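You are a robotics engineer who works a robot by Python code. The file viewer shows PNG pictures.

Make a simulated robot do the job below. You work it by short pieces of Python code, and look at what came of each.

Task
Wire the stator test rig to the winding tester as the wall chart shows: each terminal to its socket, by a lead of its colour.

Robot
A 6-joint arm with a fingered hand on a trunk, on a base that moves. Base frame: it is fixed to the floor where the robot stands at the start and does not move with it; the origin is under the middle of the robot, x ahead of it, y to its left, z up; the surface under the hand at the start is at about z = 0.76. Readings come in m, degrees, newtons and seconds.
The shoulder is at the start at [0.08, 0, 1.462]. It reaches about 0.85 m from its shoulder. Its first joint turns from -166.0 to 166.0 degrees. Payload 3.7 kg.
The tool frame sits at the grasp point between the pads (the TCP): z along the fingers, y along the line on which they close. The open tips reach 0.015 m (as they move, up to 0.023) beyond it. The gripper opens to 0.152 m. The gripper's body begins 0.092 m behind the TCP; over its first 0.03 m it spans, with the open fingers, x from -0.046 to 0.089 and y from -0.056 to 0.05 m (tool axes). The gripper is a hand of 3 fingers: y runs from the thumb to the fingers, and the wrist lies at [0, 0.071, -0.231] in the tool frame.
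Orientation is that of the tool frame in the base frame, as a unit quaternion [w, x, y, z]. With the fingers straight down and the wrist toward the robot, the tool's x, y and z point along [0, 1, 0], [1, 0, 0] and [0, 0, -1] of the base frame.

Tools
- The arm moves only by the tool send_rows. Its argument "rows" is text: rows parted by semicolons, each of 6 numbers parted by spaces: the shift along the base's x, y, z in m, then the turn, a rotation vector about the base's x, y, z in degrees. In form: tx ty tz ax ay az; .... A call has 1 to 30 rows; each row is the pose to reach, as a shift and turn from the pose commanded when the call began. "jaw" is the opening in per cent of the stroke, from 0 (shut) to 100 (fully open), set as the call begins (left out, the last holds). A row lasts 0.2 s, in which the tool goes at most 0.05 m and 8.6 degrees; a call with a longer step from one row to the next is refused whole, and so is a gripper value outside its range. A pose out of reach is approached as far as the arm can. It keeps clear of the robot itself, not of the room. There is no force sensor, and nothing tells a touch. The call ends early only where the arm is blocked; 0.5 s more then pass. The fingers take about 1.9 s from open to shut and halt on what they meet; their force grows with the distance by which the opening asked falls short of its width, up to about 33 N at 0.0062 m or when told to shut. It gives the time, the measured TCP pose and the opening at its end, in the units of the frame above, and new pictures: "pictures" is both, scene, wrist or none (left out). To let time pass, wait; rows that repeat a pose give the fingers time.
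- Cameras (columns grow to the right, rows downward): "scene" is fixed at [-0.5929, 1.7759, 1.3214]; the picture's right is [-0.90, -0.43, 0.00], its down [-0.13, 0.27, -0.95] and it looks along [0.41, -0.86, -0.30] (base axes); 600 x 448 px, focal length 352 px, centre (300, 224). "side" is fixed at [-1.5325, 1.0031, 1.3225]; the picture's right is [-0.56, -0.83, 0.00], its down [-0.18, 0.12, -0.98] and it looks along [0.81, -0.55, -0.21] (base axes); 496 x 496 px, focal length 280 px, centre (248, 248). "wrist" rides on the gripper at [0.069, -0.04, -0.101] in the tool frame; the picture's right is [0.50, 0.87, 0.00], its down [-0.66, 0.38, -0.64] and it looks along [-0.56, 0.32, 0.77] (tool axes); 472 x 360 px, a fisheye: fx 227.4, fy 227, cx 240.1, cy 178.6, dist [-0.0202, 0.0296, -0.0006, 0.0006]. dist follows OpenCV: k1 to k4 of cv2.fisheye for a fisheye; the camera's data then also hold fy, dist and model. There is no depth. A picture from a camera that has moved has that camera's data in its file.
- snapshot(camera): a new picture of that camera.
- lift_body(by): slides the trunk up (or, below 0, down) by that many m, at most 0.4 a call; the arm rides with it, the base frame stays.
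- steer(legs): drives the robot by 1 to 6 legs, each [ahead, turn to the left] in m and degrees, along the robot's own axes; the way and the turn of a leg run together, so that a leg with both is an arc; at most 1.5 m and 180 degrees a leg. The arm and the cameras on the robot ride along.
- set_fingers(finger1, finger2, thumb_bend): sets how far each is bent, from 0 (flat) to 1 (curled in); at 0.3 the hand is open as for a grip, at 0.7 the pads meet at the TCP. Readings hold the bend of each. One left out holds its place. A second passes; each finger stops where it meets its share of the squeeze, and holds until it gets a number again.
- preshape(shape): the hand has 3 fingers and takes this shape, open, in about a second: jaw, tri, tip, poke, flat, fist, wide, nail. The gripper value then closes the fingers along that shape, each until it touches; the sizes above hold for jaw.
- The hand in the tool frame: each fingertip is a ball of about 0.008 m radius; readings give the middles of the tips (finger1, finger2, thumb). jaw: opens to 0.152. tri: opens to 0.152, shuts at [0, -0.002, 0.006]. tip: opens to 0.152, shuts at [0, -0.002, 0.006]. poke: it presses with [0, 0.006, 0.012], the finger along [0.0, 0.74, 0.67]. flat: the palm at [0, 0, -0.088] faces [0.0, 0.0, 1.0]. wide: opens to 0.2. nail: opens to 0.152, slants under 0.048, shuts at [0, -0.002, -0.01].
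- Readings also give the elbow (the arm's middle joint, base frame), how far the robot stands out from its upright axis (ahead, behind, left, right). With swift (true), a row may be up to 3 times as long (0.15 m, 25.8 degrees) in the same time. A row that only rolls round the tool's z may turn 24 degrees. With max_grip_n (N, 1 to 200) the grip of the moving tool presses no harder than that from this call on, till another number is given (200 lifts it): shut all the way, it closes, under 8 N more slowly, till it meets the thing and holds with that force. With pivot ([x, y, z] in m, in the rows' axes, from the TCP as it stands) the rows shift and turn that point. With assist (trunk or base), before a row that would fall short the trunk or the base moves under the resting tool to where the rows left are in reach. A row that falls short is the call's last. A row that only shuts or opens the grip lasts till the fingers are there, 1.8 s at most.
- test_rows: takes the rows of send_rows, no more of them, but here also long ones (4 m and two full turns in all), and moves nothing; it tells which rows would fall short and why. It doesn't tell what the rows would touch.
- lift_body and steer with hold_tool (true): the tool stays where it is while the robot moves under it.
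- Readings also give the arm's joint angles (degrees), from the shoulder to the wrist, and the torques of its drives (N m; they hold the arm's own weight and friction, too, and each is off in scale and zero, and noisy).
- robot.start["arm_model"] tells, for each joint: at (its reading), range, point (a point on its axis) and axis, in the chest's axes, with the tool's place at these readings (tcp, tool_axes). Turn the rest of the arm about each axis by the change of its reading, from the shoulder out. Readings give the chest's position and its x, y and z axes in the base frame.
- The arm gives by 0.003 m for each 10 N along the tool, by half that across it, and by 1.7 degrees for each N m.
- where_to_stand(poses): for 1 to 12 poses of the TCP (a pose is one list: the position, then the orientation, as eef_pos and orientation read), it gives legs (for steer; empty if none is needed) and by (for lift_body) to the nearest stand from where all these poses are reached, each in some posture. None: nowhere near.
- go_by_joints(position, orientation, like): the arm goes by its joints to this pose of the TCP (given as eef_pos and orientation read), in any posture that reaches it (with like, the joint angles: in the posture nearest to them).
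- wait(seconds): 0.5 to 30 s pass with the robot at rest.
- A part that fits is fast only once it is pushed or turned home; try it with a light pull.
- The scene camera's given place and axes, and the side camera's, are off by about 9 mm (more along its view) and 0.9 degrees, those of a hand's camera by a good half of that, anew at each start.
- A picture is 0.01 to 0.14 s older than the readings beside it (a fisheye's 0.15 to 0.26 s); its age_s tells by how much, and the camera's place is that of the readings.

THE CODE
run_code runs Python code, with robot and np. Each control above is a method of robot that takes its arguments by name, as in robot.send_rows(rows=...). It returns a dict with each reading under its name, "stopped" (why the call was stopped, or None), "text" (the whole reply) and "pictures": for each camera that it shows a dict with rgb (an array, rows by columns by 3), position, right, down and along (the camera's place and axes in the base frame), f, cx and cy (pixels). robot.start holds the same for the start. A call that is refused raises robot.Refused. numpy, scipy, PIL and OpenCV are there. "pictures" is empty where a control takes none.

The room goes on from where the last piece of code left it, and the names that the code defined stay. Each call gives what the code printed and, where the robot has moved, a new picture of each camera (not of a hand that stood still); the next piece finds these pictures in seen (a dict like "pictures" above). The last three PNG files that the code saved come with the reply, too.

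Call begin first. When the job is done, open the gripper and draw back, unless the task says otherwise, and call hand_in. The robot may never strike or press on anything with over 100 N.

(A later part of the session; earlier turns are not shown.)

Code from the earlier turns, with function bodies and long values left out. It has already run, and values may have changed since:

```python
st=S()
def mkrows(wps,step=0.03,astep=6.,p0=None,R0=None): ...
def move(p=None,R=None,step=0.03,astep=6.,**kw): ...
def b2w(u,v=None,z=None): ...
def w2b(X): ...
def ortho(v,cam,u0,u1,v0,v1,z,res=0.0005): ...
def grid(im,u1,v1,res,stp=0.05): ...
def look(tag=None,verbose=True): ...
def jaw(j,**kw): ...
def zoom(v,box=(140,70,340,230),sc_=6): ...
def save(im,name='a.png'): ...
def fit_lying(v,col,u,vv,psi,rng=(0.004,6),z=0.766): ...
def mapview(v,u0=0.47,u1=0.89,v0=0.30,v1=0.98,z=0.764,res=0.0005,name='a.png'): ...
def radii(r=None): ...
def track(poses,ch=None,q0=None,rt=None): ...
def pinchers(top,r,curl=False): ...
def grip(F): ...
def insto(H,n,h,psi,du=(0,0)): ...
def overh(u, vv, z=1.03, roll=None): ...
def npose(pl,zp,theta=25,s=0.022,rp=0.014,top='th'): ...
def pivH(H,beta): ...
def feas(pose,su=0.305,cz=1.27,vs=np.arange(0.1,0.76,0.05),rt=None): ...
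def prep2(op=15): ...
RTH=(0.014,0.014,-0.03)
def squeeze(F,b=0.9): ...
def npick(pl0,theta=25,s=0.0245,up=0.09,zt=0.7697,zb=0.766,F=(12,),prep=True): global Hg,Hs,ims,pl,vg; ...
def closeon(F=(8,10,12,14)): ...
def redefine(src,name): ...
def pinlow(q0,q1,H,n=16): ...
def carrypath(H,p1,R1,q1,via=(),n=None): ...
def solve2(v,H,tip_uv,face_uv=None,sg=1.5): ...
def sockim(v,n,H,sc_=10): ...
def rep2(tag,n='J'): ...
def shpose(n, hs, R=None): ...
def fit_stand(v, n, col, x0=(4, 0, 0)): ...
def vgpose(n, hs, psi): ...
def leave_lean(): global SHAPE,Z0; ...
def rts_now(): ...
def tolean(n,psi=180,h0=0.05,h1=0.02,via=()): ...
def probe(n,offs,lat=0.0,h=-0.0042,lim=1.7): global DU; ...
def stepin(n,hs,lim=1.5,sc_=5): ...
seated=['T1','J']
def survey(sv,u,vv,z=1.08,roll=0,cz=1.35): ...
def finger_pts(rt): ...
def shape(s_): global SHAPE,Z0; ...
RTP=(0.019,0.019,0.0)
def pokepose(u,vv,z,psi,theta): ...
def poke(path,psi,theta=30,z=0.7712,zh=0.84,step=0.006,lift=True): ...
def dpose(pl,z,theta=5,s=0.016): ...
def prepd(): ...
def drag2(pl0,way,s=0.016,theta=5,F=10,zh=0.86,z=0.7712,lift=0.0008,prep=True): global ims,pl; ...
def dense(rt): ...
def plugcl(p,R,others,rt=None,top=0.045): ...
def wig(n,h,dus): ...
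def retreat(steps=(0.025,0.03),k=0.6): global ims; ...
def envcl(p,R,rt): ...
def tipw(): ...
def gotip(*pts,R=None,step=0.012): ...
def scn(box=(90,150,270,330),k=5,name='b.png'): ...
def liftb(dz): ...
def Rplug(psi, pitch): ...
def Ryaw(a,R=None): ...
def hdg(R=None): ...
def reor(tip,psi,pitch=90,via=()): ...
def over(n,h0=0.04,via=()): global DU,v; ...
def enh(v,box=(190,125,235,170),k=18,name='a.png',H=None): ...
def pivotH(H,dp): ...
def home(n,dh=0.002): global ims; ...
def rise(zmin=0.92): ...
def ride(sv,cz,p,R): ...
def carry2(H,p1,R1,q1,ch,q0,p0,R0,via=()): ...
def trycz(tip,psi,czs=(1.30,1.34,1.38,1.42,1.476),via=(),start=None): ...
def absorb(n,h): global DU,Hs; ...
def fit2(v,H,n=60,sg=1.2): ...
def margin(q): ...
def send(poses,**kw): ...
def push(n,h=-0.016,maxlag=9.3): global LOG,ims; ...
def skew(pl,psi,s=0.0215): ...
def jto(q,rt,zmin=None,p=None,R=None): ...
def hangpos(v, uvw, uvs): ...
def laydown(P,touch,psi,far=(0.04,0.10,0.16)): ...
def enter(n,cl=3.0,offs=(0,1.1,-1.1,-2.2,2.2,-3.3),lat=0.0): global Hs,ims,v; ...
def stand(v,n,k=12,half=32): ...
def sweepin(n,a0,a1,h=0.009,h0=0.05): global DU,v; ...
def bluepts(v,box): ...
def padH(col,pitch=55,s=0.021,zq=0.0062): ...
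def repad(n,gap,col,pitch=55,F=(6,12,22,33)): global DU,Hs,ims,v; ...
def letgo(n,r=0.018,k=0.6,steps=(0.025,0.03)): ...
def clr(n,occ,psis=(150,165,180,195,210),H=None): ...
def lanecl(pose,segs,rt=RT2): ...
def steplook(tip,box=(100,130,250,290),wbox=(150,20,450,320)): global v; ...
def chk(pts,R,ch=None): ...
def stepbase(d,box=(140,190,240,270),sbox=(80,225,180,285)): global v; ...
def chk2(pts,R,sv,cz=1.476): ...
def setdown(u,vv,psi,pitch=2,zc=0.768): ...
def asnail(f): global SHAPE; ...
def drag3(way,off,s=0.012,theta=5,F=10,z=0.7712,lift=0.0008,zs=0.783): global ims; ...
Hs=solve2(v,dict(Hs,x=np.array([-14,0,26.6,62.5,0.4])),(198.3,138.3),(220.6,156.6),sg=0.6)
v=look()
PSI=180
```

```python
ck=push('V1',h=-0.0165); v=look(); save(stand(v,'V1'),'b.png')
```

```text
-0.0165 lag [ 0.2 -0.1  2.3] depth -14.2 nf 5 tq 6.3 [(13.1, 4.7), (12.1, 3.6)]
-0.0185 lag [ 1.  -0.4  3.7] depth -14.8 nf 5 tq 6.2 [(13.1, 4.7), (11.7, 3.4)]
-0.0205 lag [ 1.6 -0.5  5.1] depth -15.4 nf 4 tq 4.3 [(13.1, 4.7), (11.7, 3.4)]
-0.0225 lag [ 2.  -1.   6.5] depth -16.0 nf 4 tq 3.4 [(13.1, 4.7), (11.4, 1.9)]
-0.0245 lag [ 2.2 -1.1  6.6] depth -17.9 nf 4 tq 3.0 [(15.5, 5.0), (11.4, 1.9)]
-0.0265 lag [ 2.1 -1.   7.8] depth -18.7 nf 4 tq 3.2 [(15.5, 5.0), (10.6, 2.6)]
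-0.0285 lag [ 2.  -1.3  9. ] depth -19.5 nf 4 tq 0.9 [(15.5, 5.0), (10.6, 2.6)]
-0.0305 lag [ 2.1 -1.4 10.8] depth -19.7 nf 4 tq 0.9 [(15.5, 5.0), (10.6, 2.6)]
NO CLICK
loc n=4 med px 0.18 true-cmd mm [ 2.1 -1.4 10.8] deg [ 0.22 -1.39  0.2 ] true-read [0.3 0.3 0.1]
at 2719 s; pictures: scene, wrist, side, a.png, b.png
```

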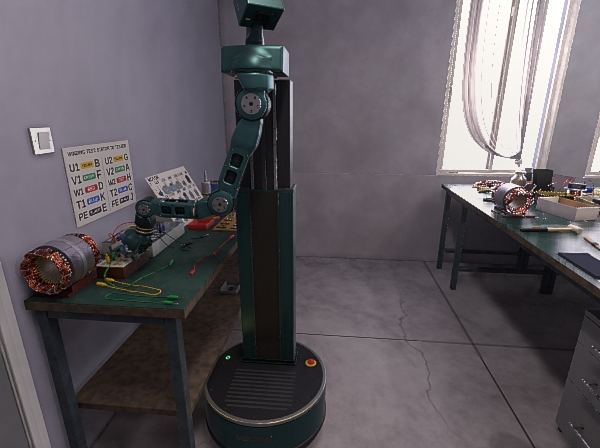

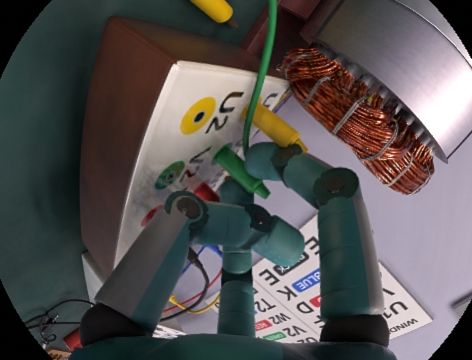

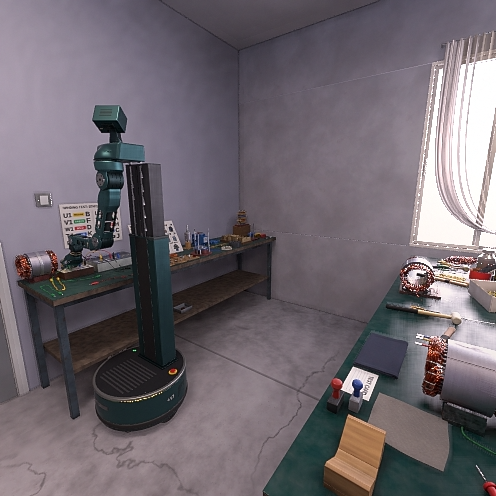

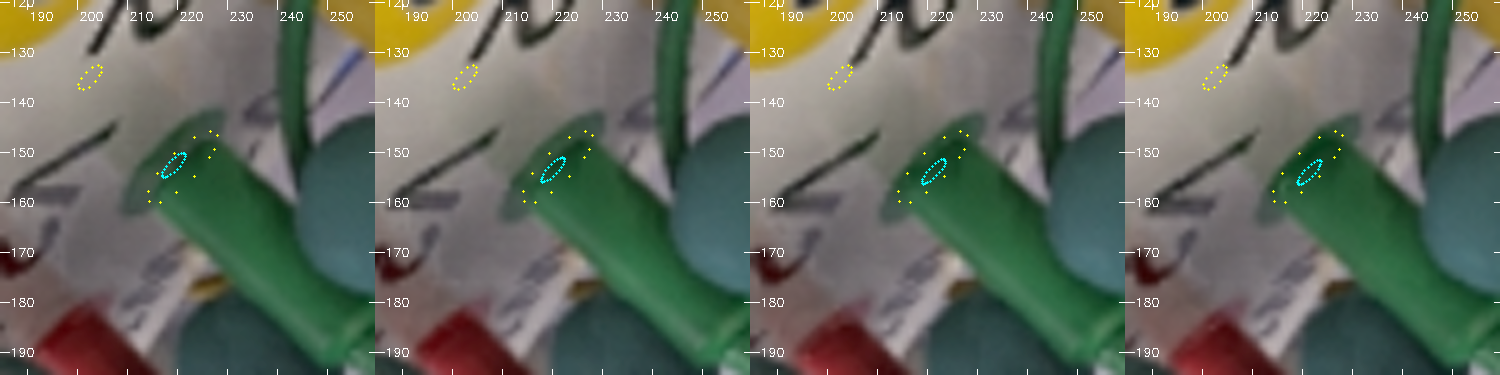

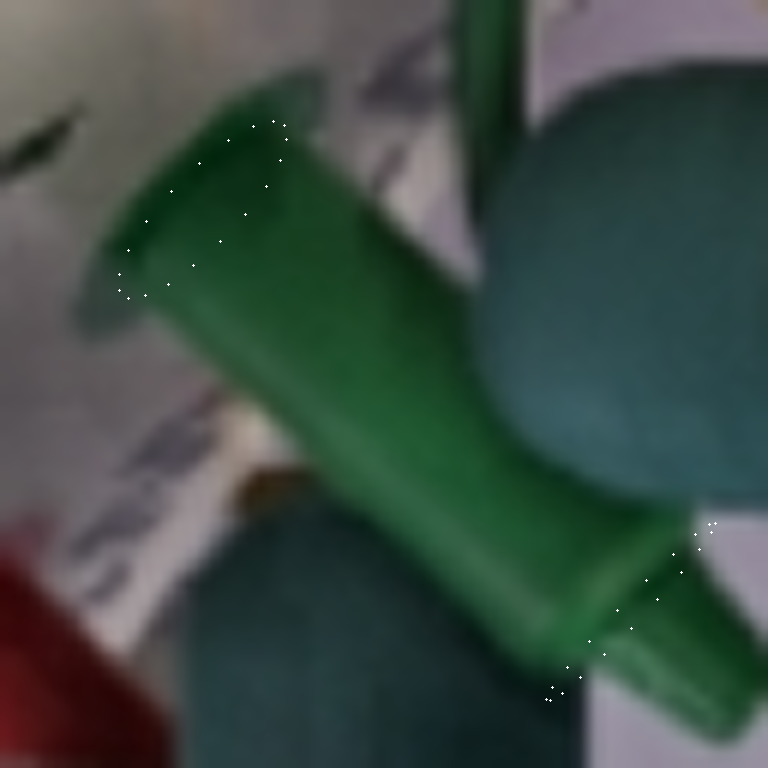

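```python
LOG[-1]=(LOG[-1][0],LOG[-1][1],-18.5); letgo('V1',r=0.017,k=1.0); print(seated)
```

```text
['T1', 'J', 'PE', 'B', 'U1', 'K', 'W1', 'D', 'V1']
at 2727 s; pictures: scene, wrist, side, b.png
```

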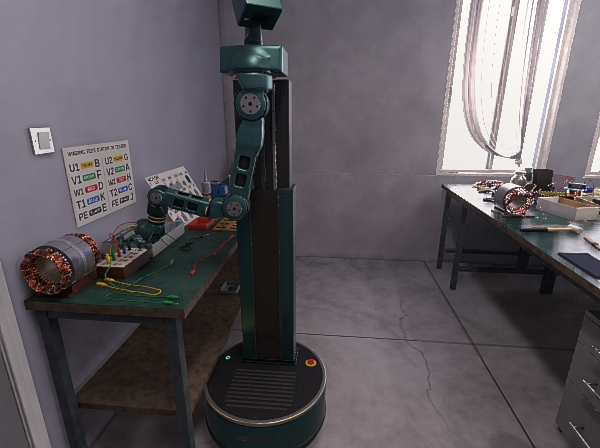

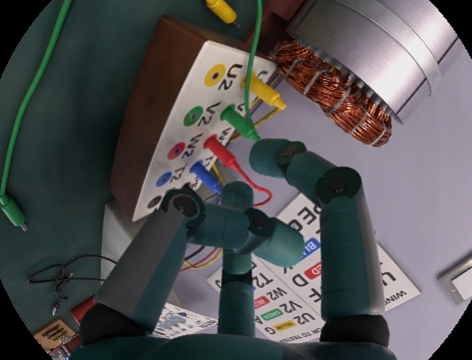

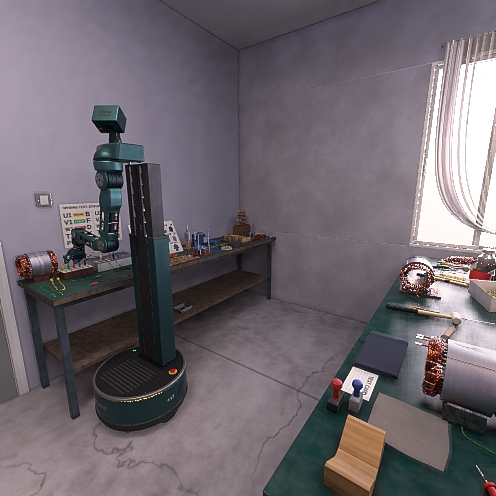

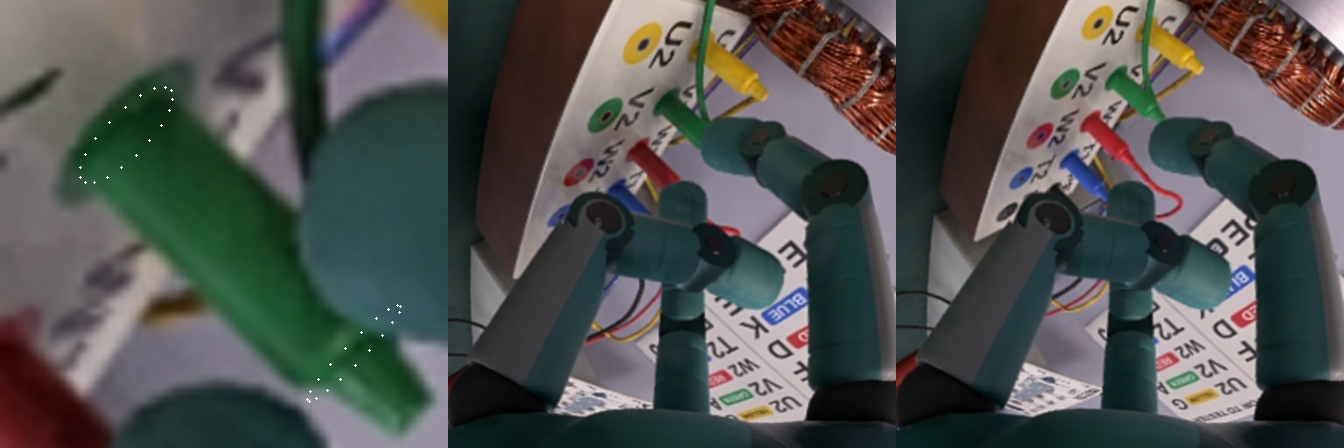

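```python
move(st.p+b2w(-0.03,0,0.03)-b2w(0,0,0),step=0.012); rise(0.95); shape('jaw'); jaw(100); vo=survey(0.50,0.68,0.47,1.08,0,1.38); mapview(vo,u0=0.50,u1=0.92,v0=0.22,v1=0.72,res=0.00045)
```

```text
base {'u': 0.315, 'v': 0.422, 'hd': 90.4, 'su': 0.316, 'sv': 0.498, 'z': 1.385}
loc n=20 med px 0.04 true-cmd mm [ 0.3  2.4 -0.9] deg [-0.05 -0.16 -0.15] true-read [-0.5 -0.6 -0.3]
at 2746 s; pictures: scene, wrist, side, a.png
```

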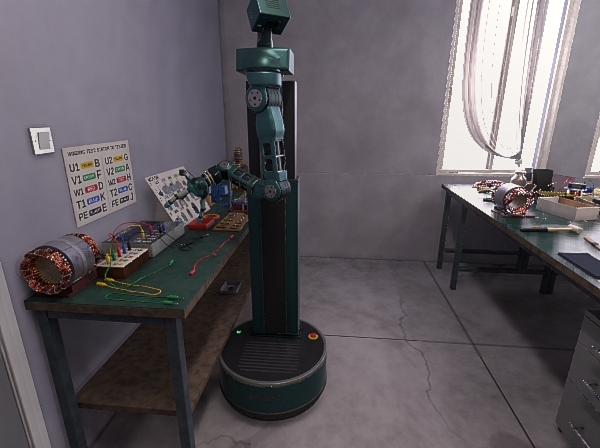

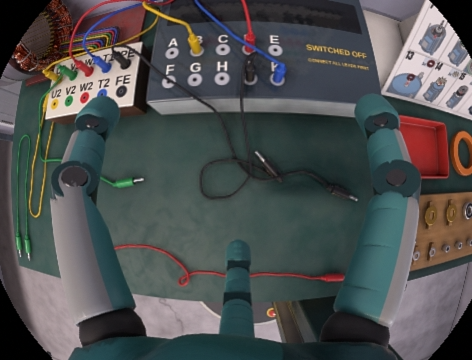

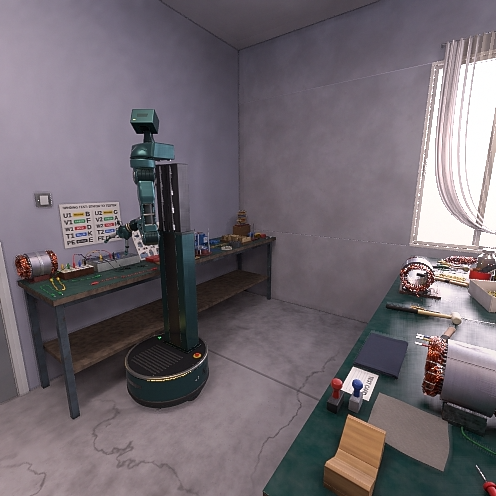

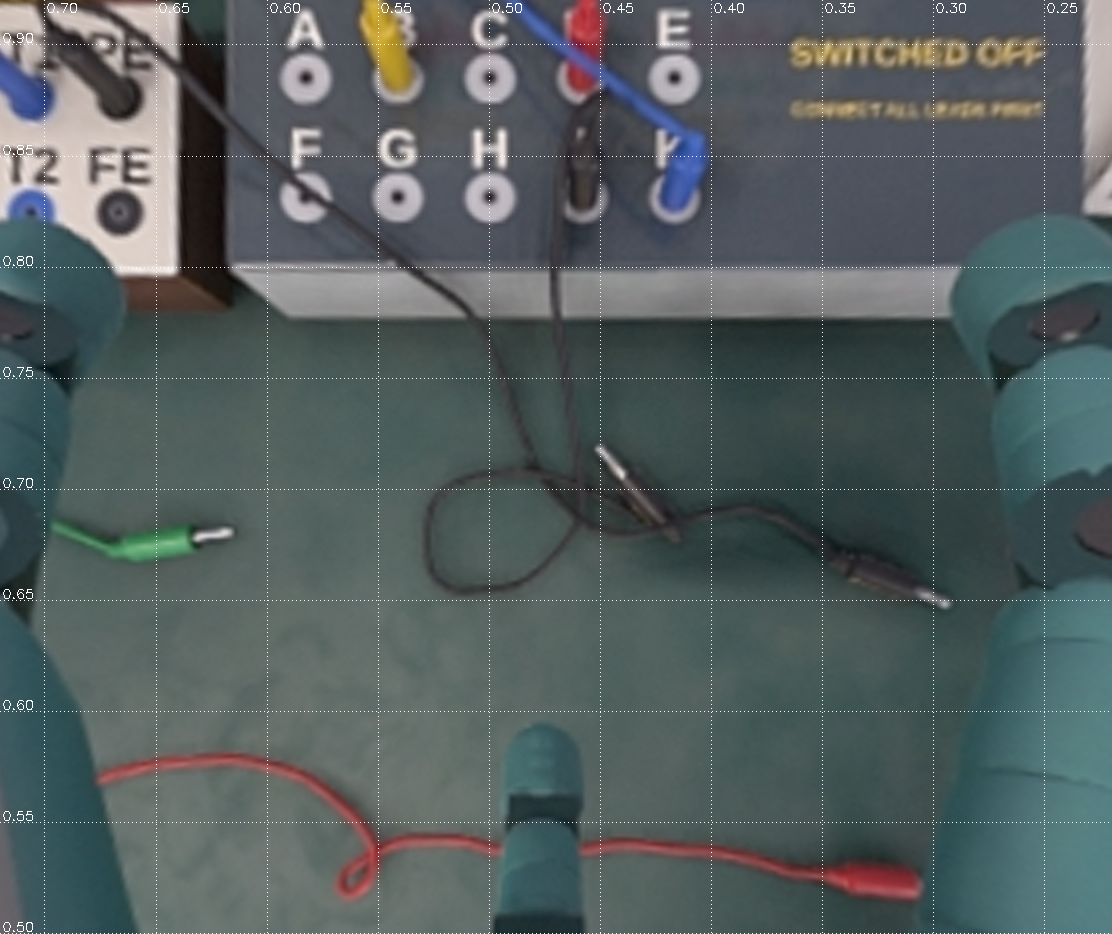

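```python
im=ortho(vo,vo['cam'],0.63,0.76,0.38,0.55,0.764,0.00016).astype(np.float32); im=np.clip((im-25)/(110-25),0,1)*255; save(grid(im.astype(np.uint8),0.76,0.55,0.00016),'a.png')
pl=fit_lying(vo,'black',0.656,0.311,-115,rng=(0.004,8)); print(pl['b'].round(4),pl['psi'],pl['score'])
for th in (20,25):
  for cz in (1.30,1.36): print(th,cz,feas(npose(pl,0.772,th,0.0215),su=0.315,cz=cz),'|',feas(npose(pl,0.88,th,0.0215),su=0.315,cz=cz))
scn((140,215,220,275),13)
```

```text
[0.6553 0.3112 0.766 ] -111.66783463475873 56.795860290527344
20 1.3    .   .   .   .   .   .   .   . -83 -86 -88 -88 -87   . |    .   .   .   .   .   .   .   .   .-106-108-109-108   .
20 1.36    .   .   .   .   .   . -61 -66 -70 -72 -73 -71   .   . |    .   .   .   .   .   .   .   . -92 -95 -97 -98 -98   .
25 1.3    .   .   .   .   .   .   .   . -80 -82 -84 -84 -82   . |    .   .   .   .   .   .   .   .   .-104-106-106-106-104
25 1.36    .   .   .   .   .   . -57 -62 -65 -67 -67   .   .   . |    .   .   .   .   .   .   .   . -90 -93 -94 -95 -94 -91
at 2746 s; pictures: a.png, b.png
```

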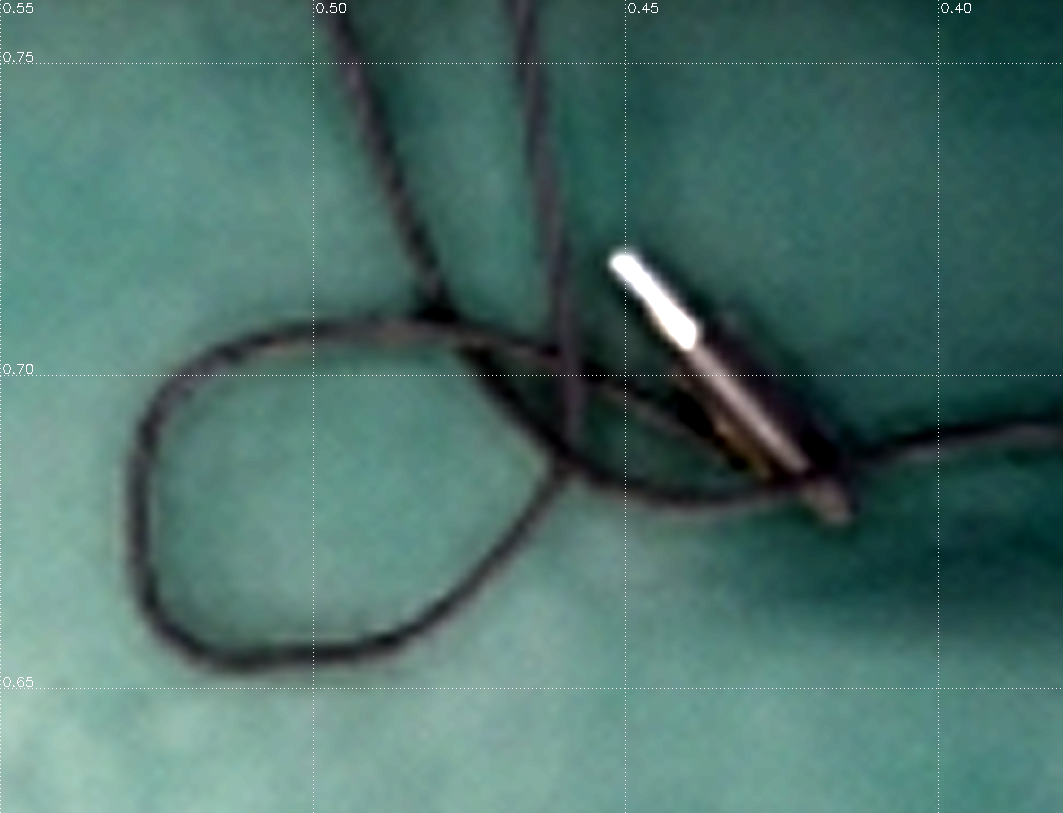

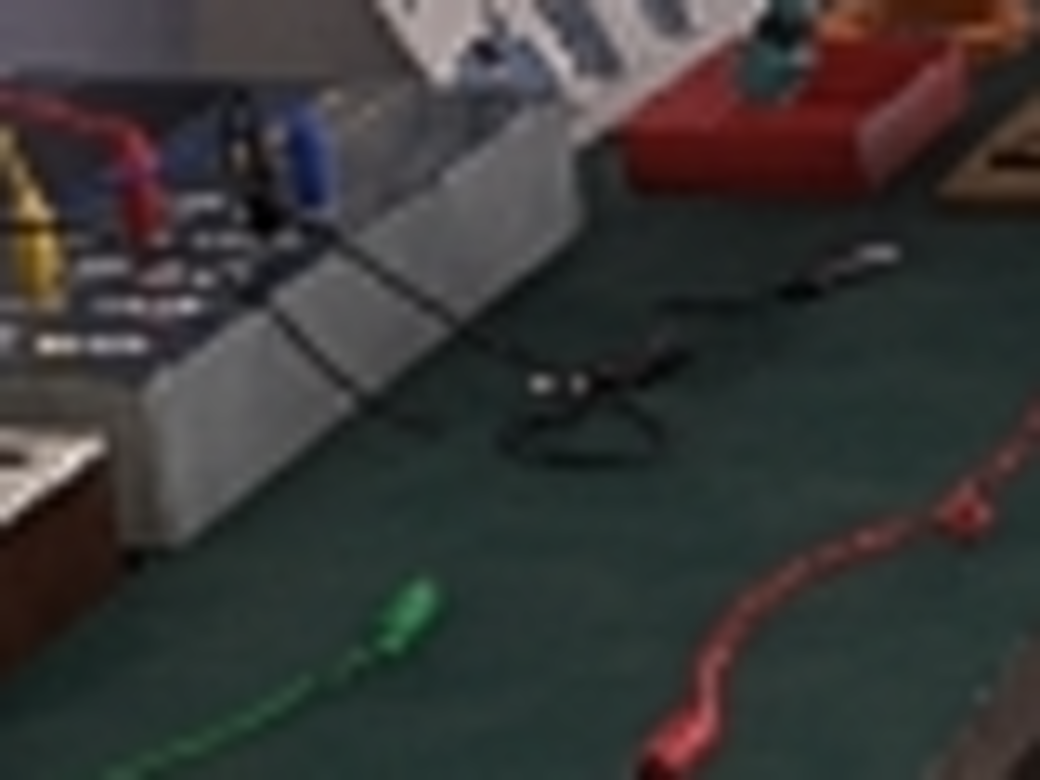

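```python
v2=overh(0.64,0.56,0.99,0)
def bright(v,u0,u1,v0,v1,res,z=0.7616,lo=25,hi=110):
    im=ortho(v,v['cam'],u0,u1,v0,v1,z,res).astype(np.float32); im=np.clip((im-lo)/(hi-lo),0,1)*255; return grid(im.astype(np.uint8),u1,v1,res)
save(bright(vo,0.63,0.76,0.38,0.55,0.0002),'a.png'); save(bright(v2,0.63,0.76,0.38,0.55,0.0002),'b.png')
```

```text
loc n=7 med px 0.02 true-cmd mm [-0.8 -0.9 -0.8] deg [-0.02  0.07  0.03] true-read [-0.5  0.5 -0.2]
at 2748 s; pictures: scene, wrist, side, a.png, b.png
```

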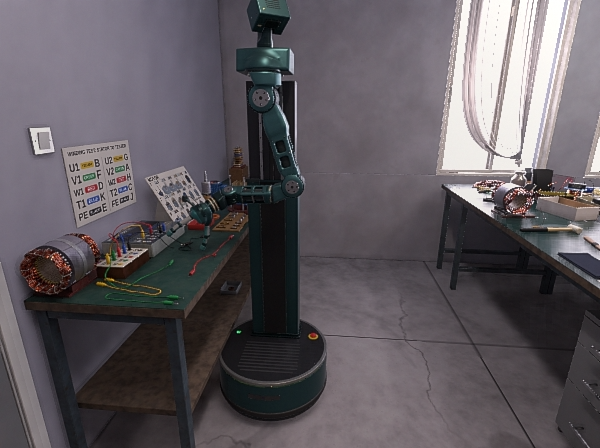

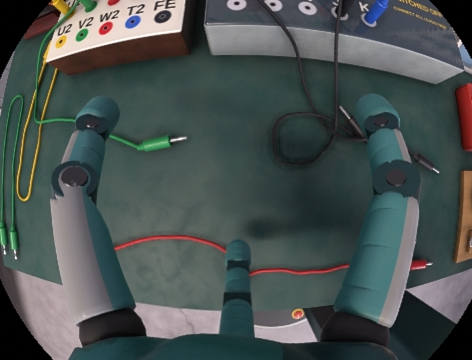

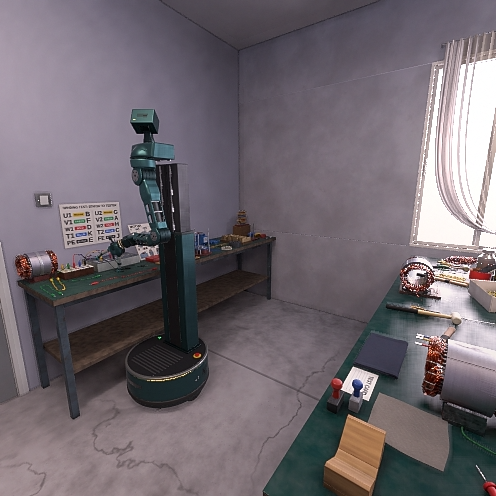

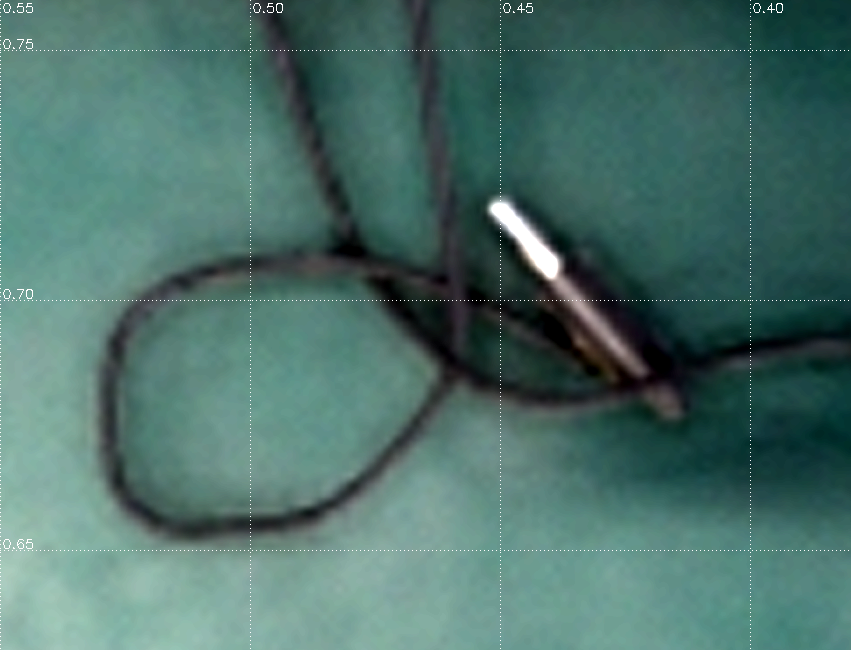

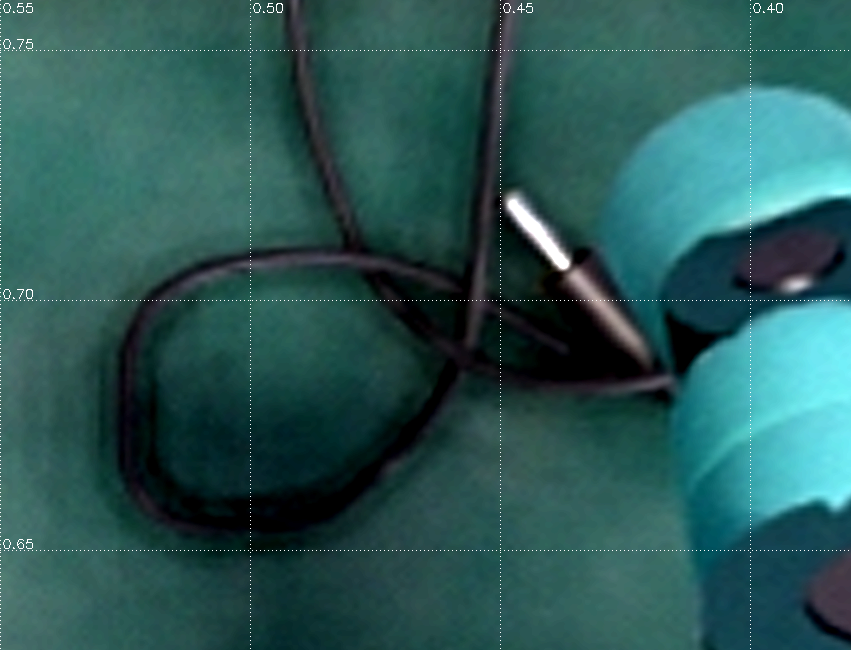

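```python
shape('poke'); print(radii(), (np.array(st.r['fingertips'])-st.p)@st.R)
path=[(0.682,0.503),(0.655,0.565),(0.625,0.625),(0.607,0.685)]
print(np.arange(0.1,0.76,0.05).round(2))
for ps_ in (70,90,110):
    for cz in (1.30,1.36): print(ps_,cz,feas(pokepose(*path[0],0.77,ps_,30),su=0.315,cz=cz),'|',feas(pokepose(*path[-1],0.77,ps_,30),su=0.315,cz=cz))
print(envcl(*pokepose(*path[0],0.7712,90,30),RTP)); p,R=pokepose(*path[0],0.7712,90,30); print(w2b(((np.array(st.r['fingertips'])-st.p)@st.R)@R.T+p).round(4))
```

```text
[(17.6, -31.0), (17.7, -31.2), (-6.3, 5.0)] [[-0.63317486  1.00613419  0.27712152]
 [-0.65759526  1.00670343  0.25913791]
 [-0.62431766  0.99741407  0.24010113]]
[0.1  0.15 0.2  0.25 0.3  0.35 0.4  0.45 0.5  0.55 0.6  0.65 0.7  0.75]
70 1.3  116 113 110 106 102  99  95  92  88   .   .   .   .   . |    . 135 136 133 127 121 114 107 102  97  93  90   .   .
70 1.36   89  93  92  91  88  85  82  78  74   .   .   .   .   . |    .   .  94 104 105 101  97  92  88  84  81  77   .   .
90 1.3   94  95  95  93  91  88  85  81   .   .   .   .   .   . |    .  94 102 104 104 102  99  96  93  90  86   .   .   .
90 1.36    .  77  78  78  77  74  71  66  60   .   .   .   .   . |    .   .  74  84  87  87  86  83  80  77  73  69   .   .
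110 1.3    .  77  79  79  78  75   .   .   .   .   .   .   .   . |    .   .  80  87  89  89  89  87  84   .   .   .   .   .
110 1.36    .   .   .   .   .  56   .   .   .   .   .   .   .   . |    .   .   .   .  71  74  74  73  71  67   .   .   .   .
{'table': 2, 'tester': 26}
[[ 0.0488 -0.2325  0.0329]
 [ 0.0244 -0.242   0.0482]
 [ 0.0577 -0.2435  0.0693]]
at 2750 s; pictures: scene, wrist, side
```

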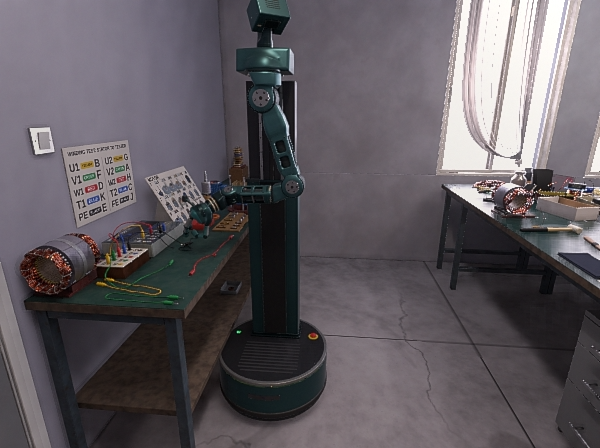

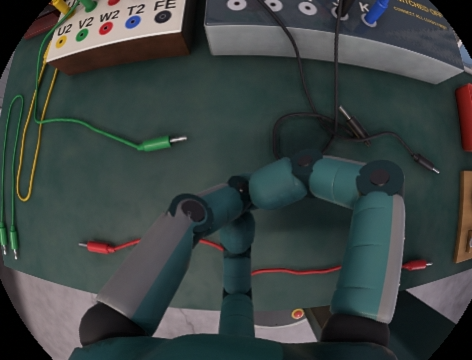

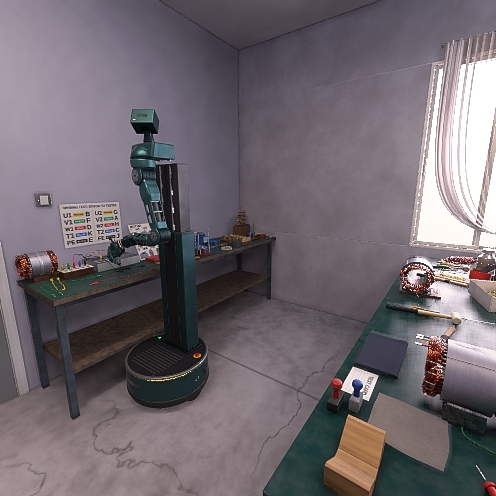

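```python
ride(0.43,1.36,*pokepose(*path[0],0.86,90,30)); v=poke(path[:3],90,30,z=0.7728,lift=False); scn((130,215,220,285),12); save(zoom(v,(60,60,420,360),3),'a.png')
```

```text
base {'u': 0.316, 'v': 0.35, 'hd': 90.0, 'su': 0.316, 'sv': 0.433, 'z': 1.362}
{'arm': (0.078, 'mchart'), 'fing': (0.004, 'table'), 'body': (0.053, 'tester')}
lag [ 0.7 -1.7 -0.2]
at 2770 s; pictures: scene, wrist, side, b.png, a.png
```

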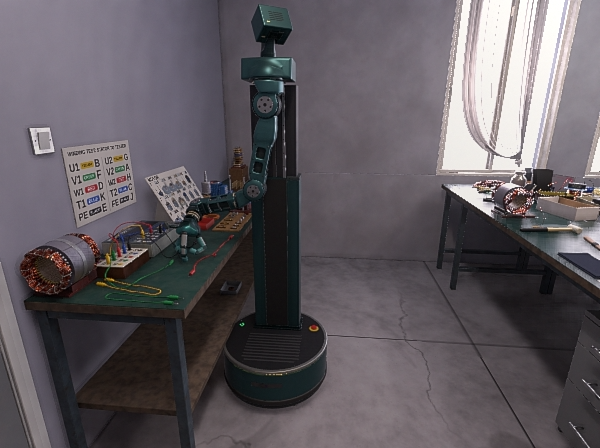

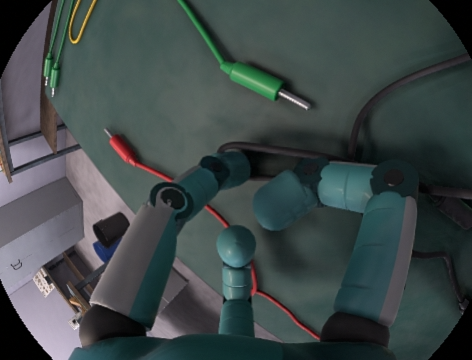

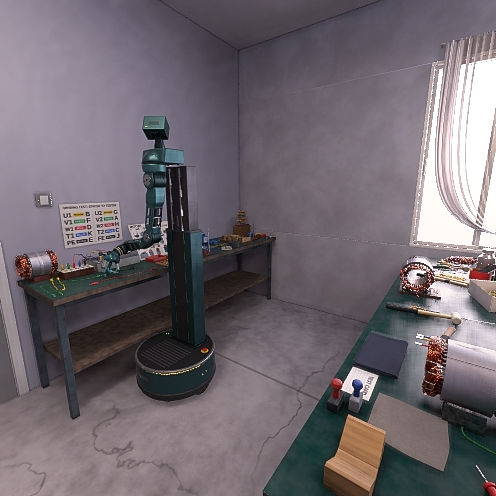

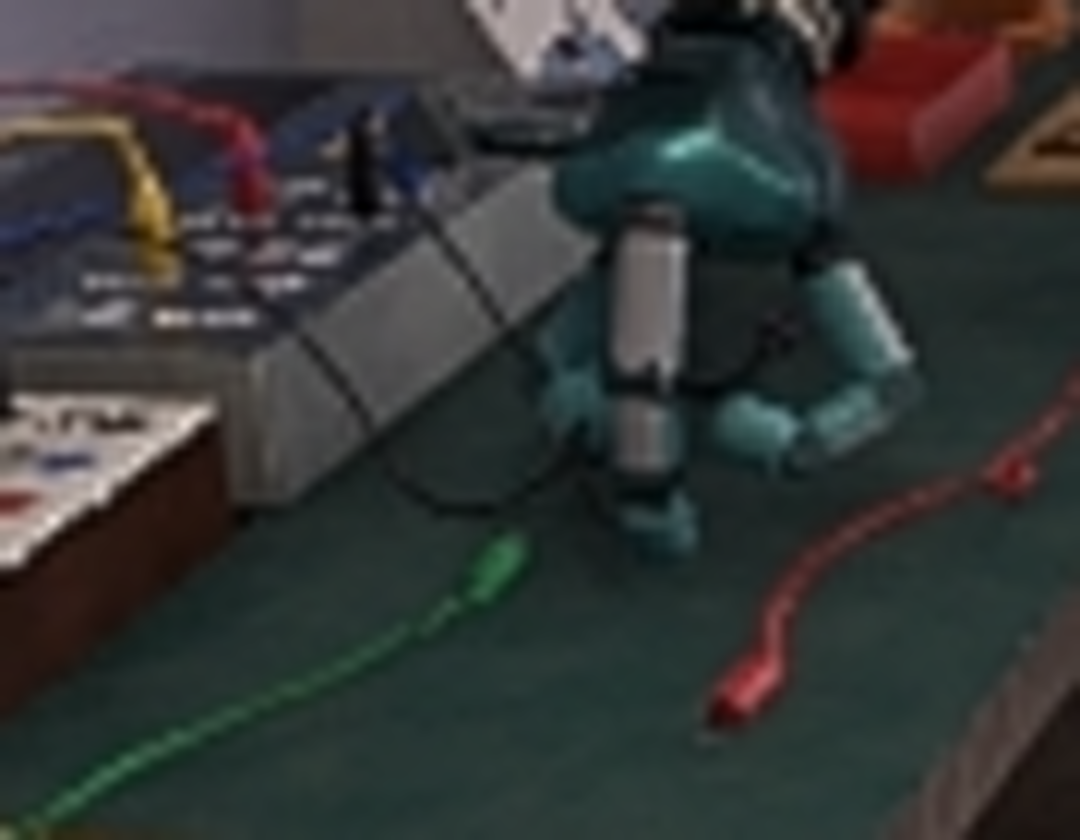

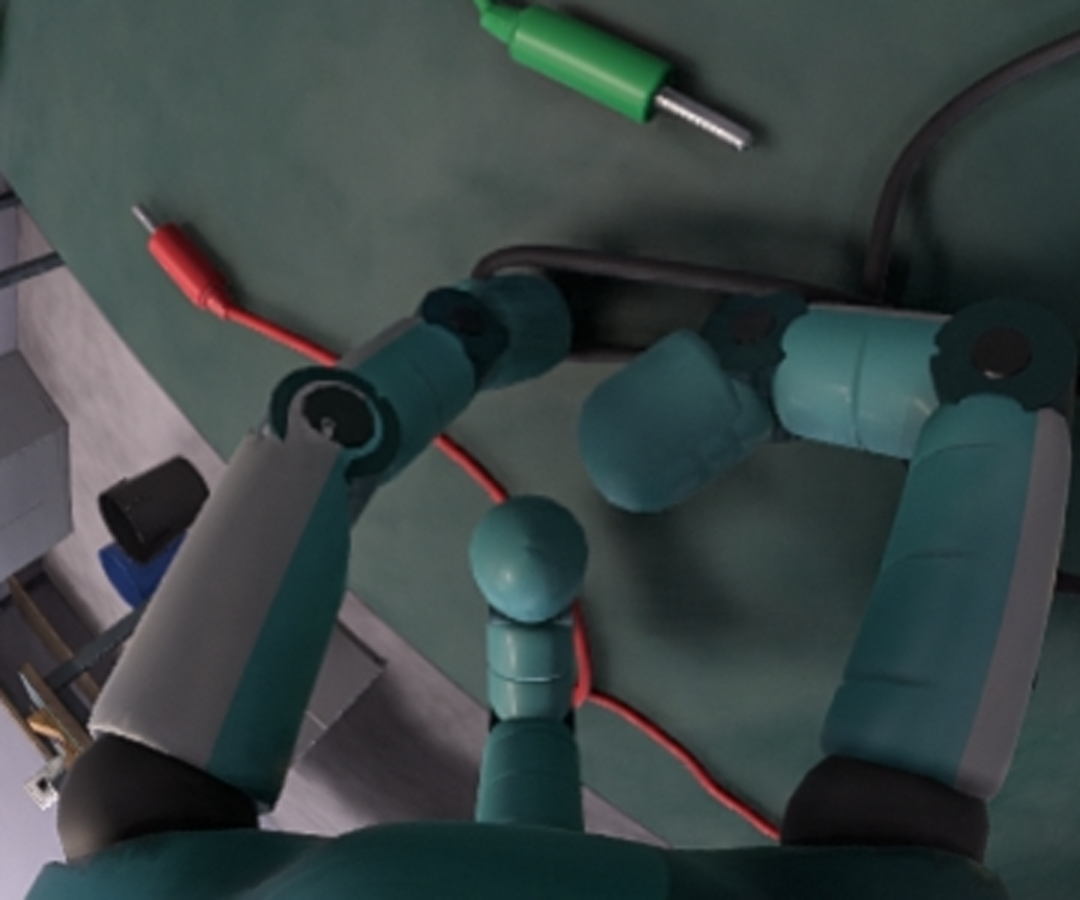

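```python
ps=mkrows([pokepose(0.61,0.675,0.7728,90,30),pokepose(0.607,0.715,0.7728,90,30)],0.005,3); print(track(ps,rt=RTP)); send(ps); v=look(verbose=False); print((w2b(v['p']-v['cp'])*1000).round(1)); scn((130,215,220,285),12); save(zoom(v,(112,30,472,330),3),'a.png')
```

```text
{'margin': np.float64(31.9), 'jump': np.float64(0.9), 'q': array([ 71.,   4.,   0.,  75.,  73., -68.,  86.]), 'cl': {'arm': (0.129, 'table'), 'fing': (0.004, 'table'), 'body': (0.075, 'table')}}
[ 1.1 -0.7  0.3]
at 2775 s; pictures: scene, wrist, side, b.png, a.png
```

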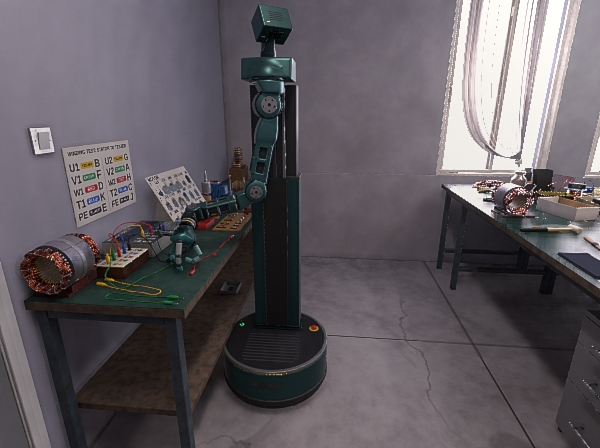

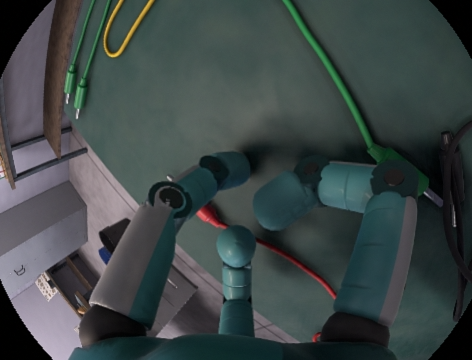

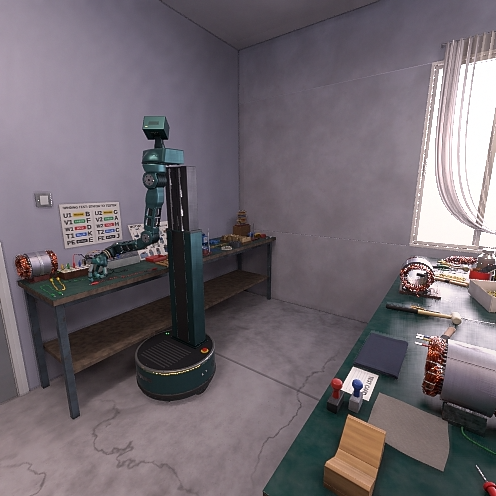

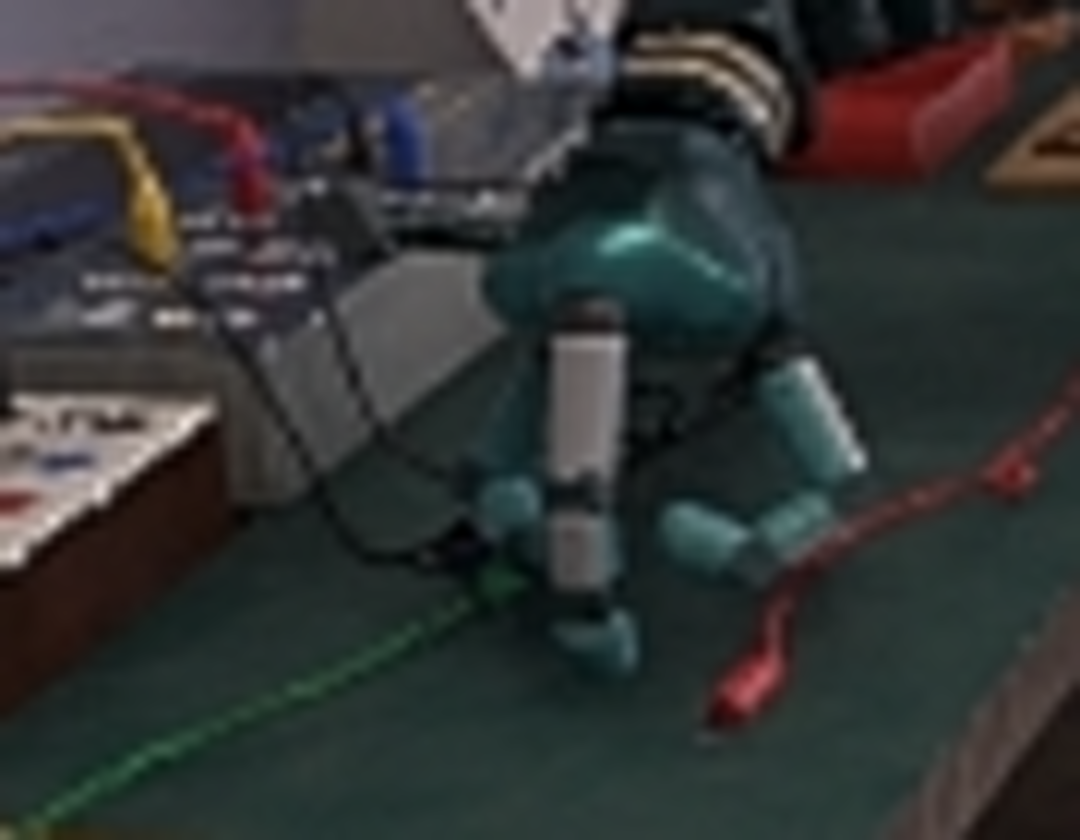

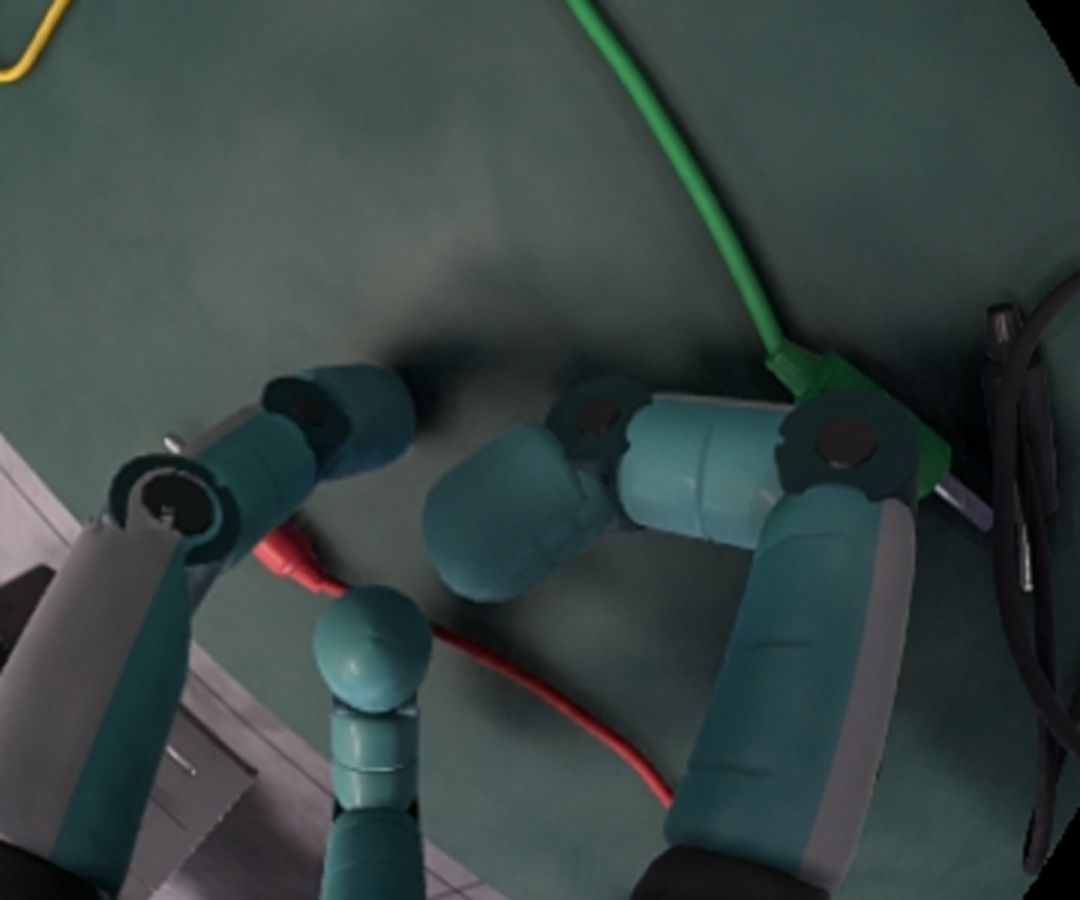

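```python
move(st.p+[0,0,0.09],step=0.015); rise(0.95); shape('jaw'); jaw(100); vo=overh(0.66,0.52,1.05,0); save(bright(vo,0.56,0.90,0.33,0.72,0.00036,lo=20,hi=150),'a.png')
```

```text
loc n=18 med px 0.03 true-cmd mm [ 0.5 -0.7  0.5] deg [0.16 0.23 0.21] true-read [-0.5 -0.7  0.2]
at 2782 s; pictures: scene, wrist, side, a.png
```

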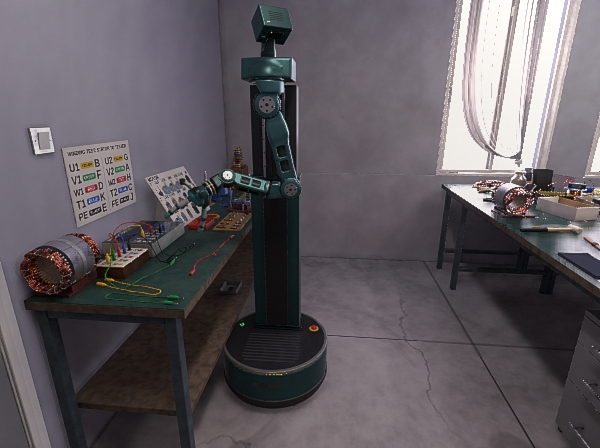

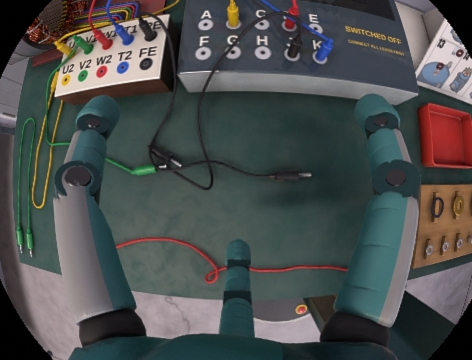

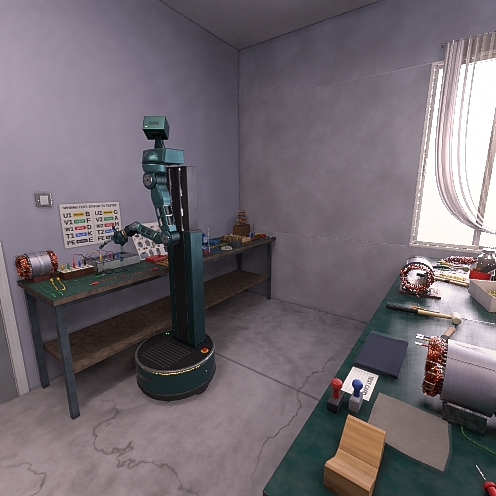

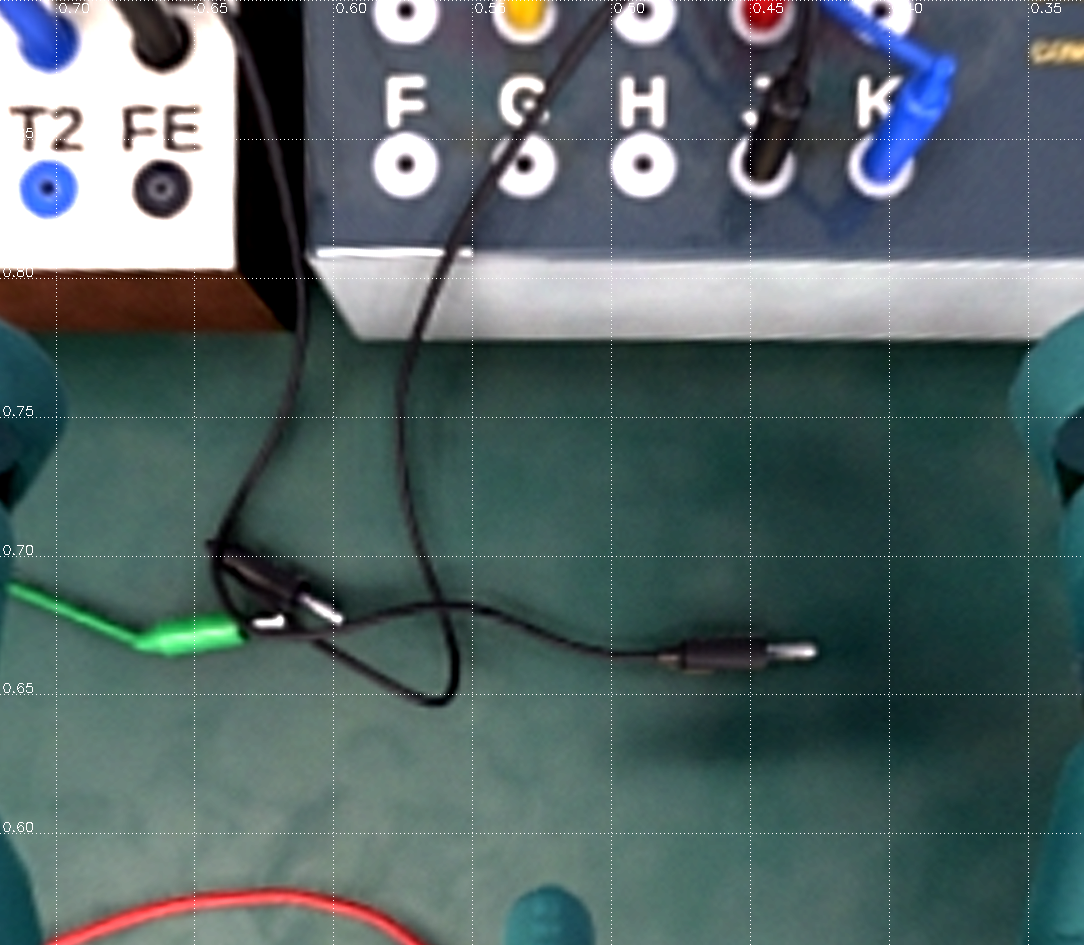

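```python
save(bright(vo,0.63,0.74,0.53,0.68,0.00014,lo=20,hi=120),'a.png')
pl=fit_lying(vo,'black',0.665,0.443,-88,rng=(0.004,8)); print(pl['b'].round(4),pl['psi'],pl['score'])
for th in (22,):
  for cz in (1.30,1.36): print(th,cz,feas(npose(pl,0.772,th,0.0215),su=0.315,cz=cz),'|',feas(npose(pl,0.88,th,0.0215),su=0.315,cz=cz))
scn((130,225,200,280),15)
```

```text
[0.6645 0.4459 0.766 ] -88.834052473949 45.79930114746094
22 1.3    .   .   .   .   .   .   .   . -85 -89 -93 -97-100-103 |    .   .   .   .   .   .   .   .   .-111-114-117-120-123
22 1.36    .   .   .   .   . -52 -60 -67 -72 -77 -81 -85 -88 -90 |    .   .   .   .   .   .   .   .   . -99-102-106-110-113
at 2782 s; pictures: a.png, b.png
```

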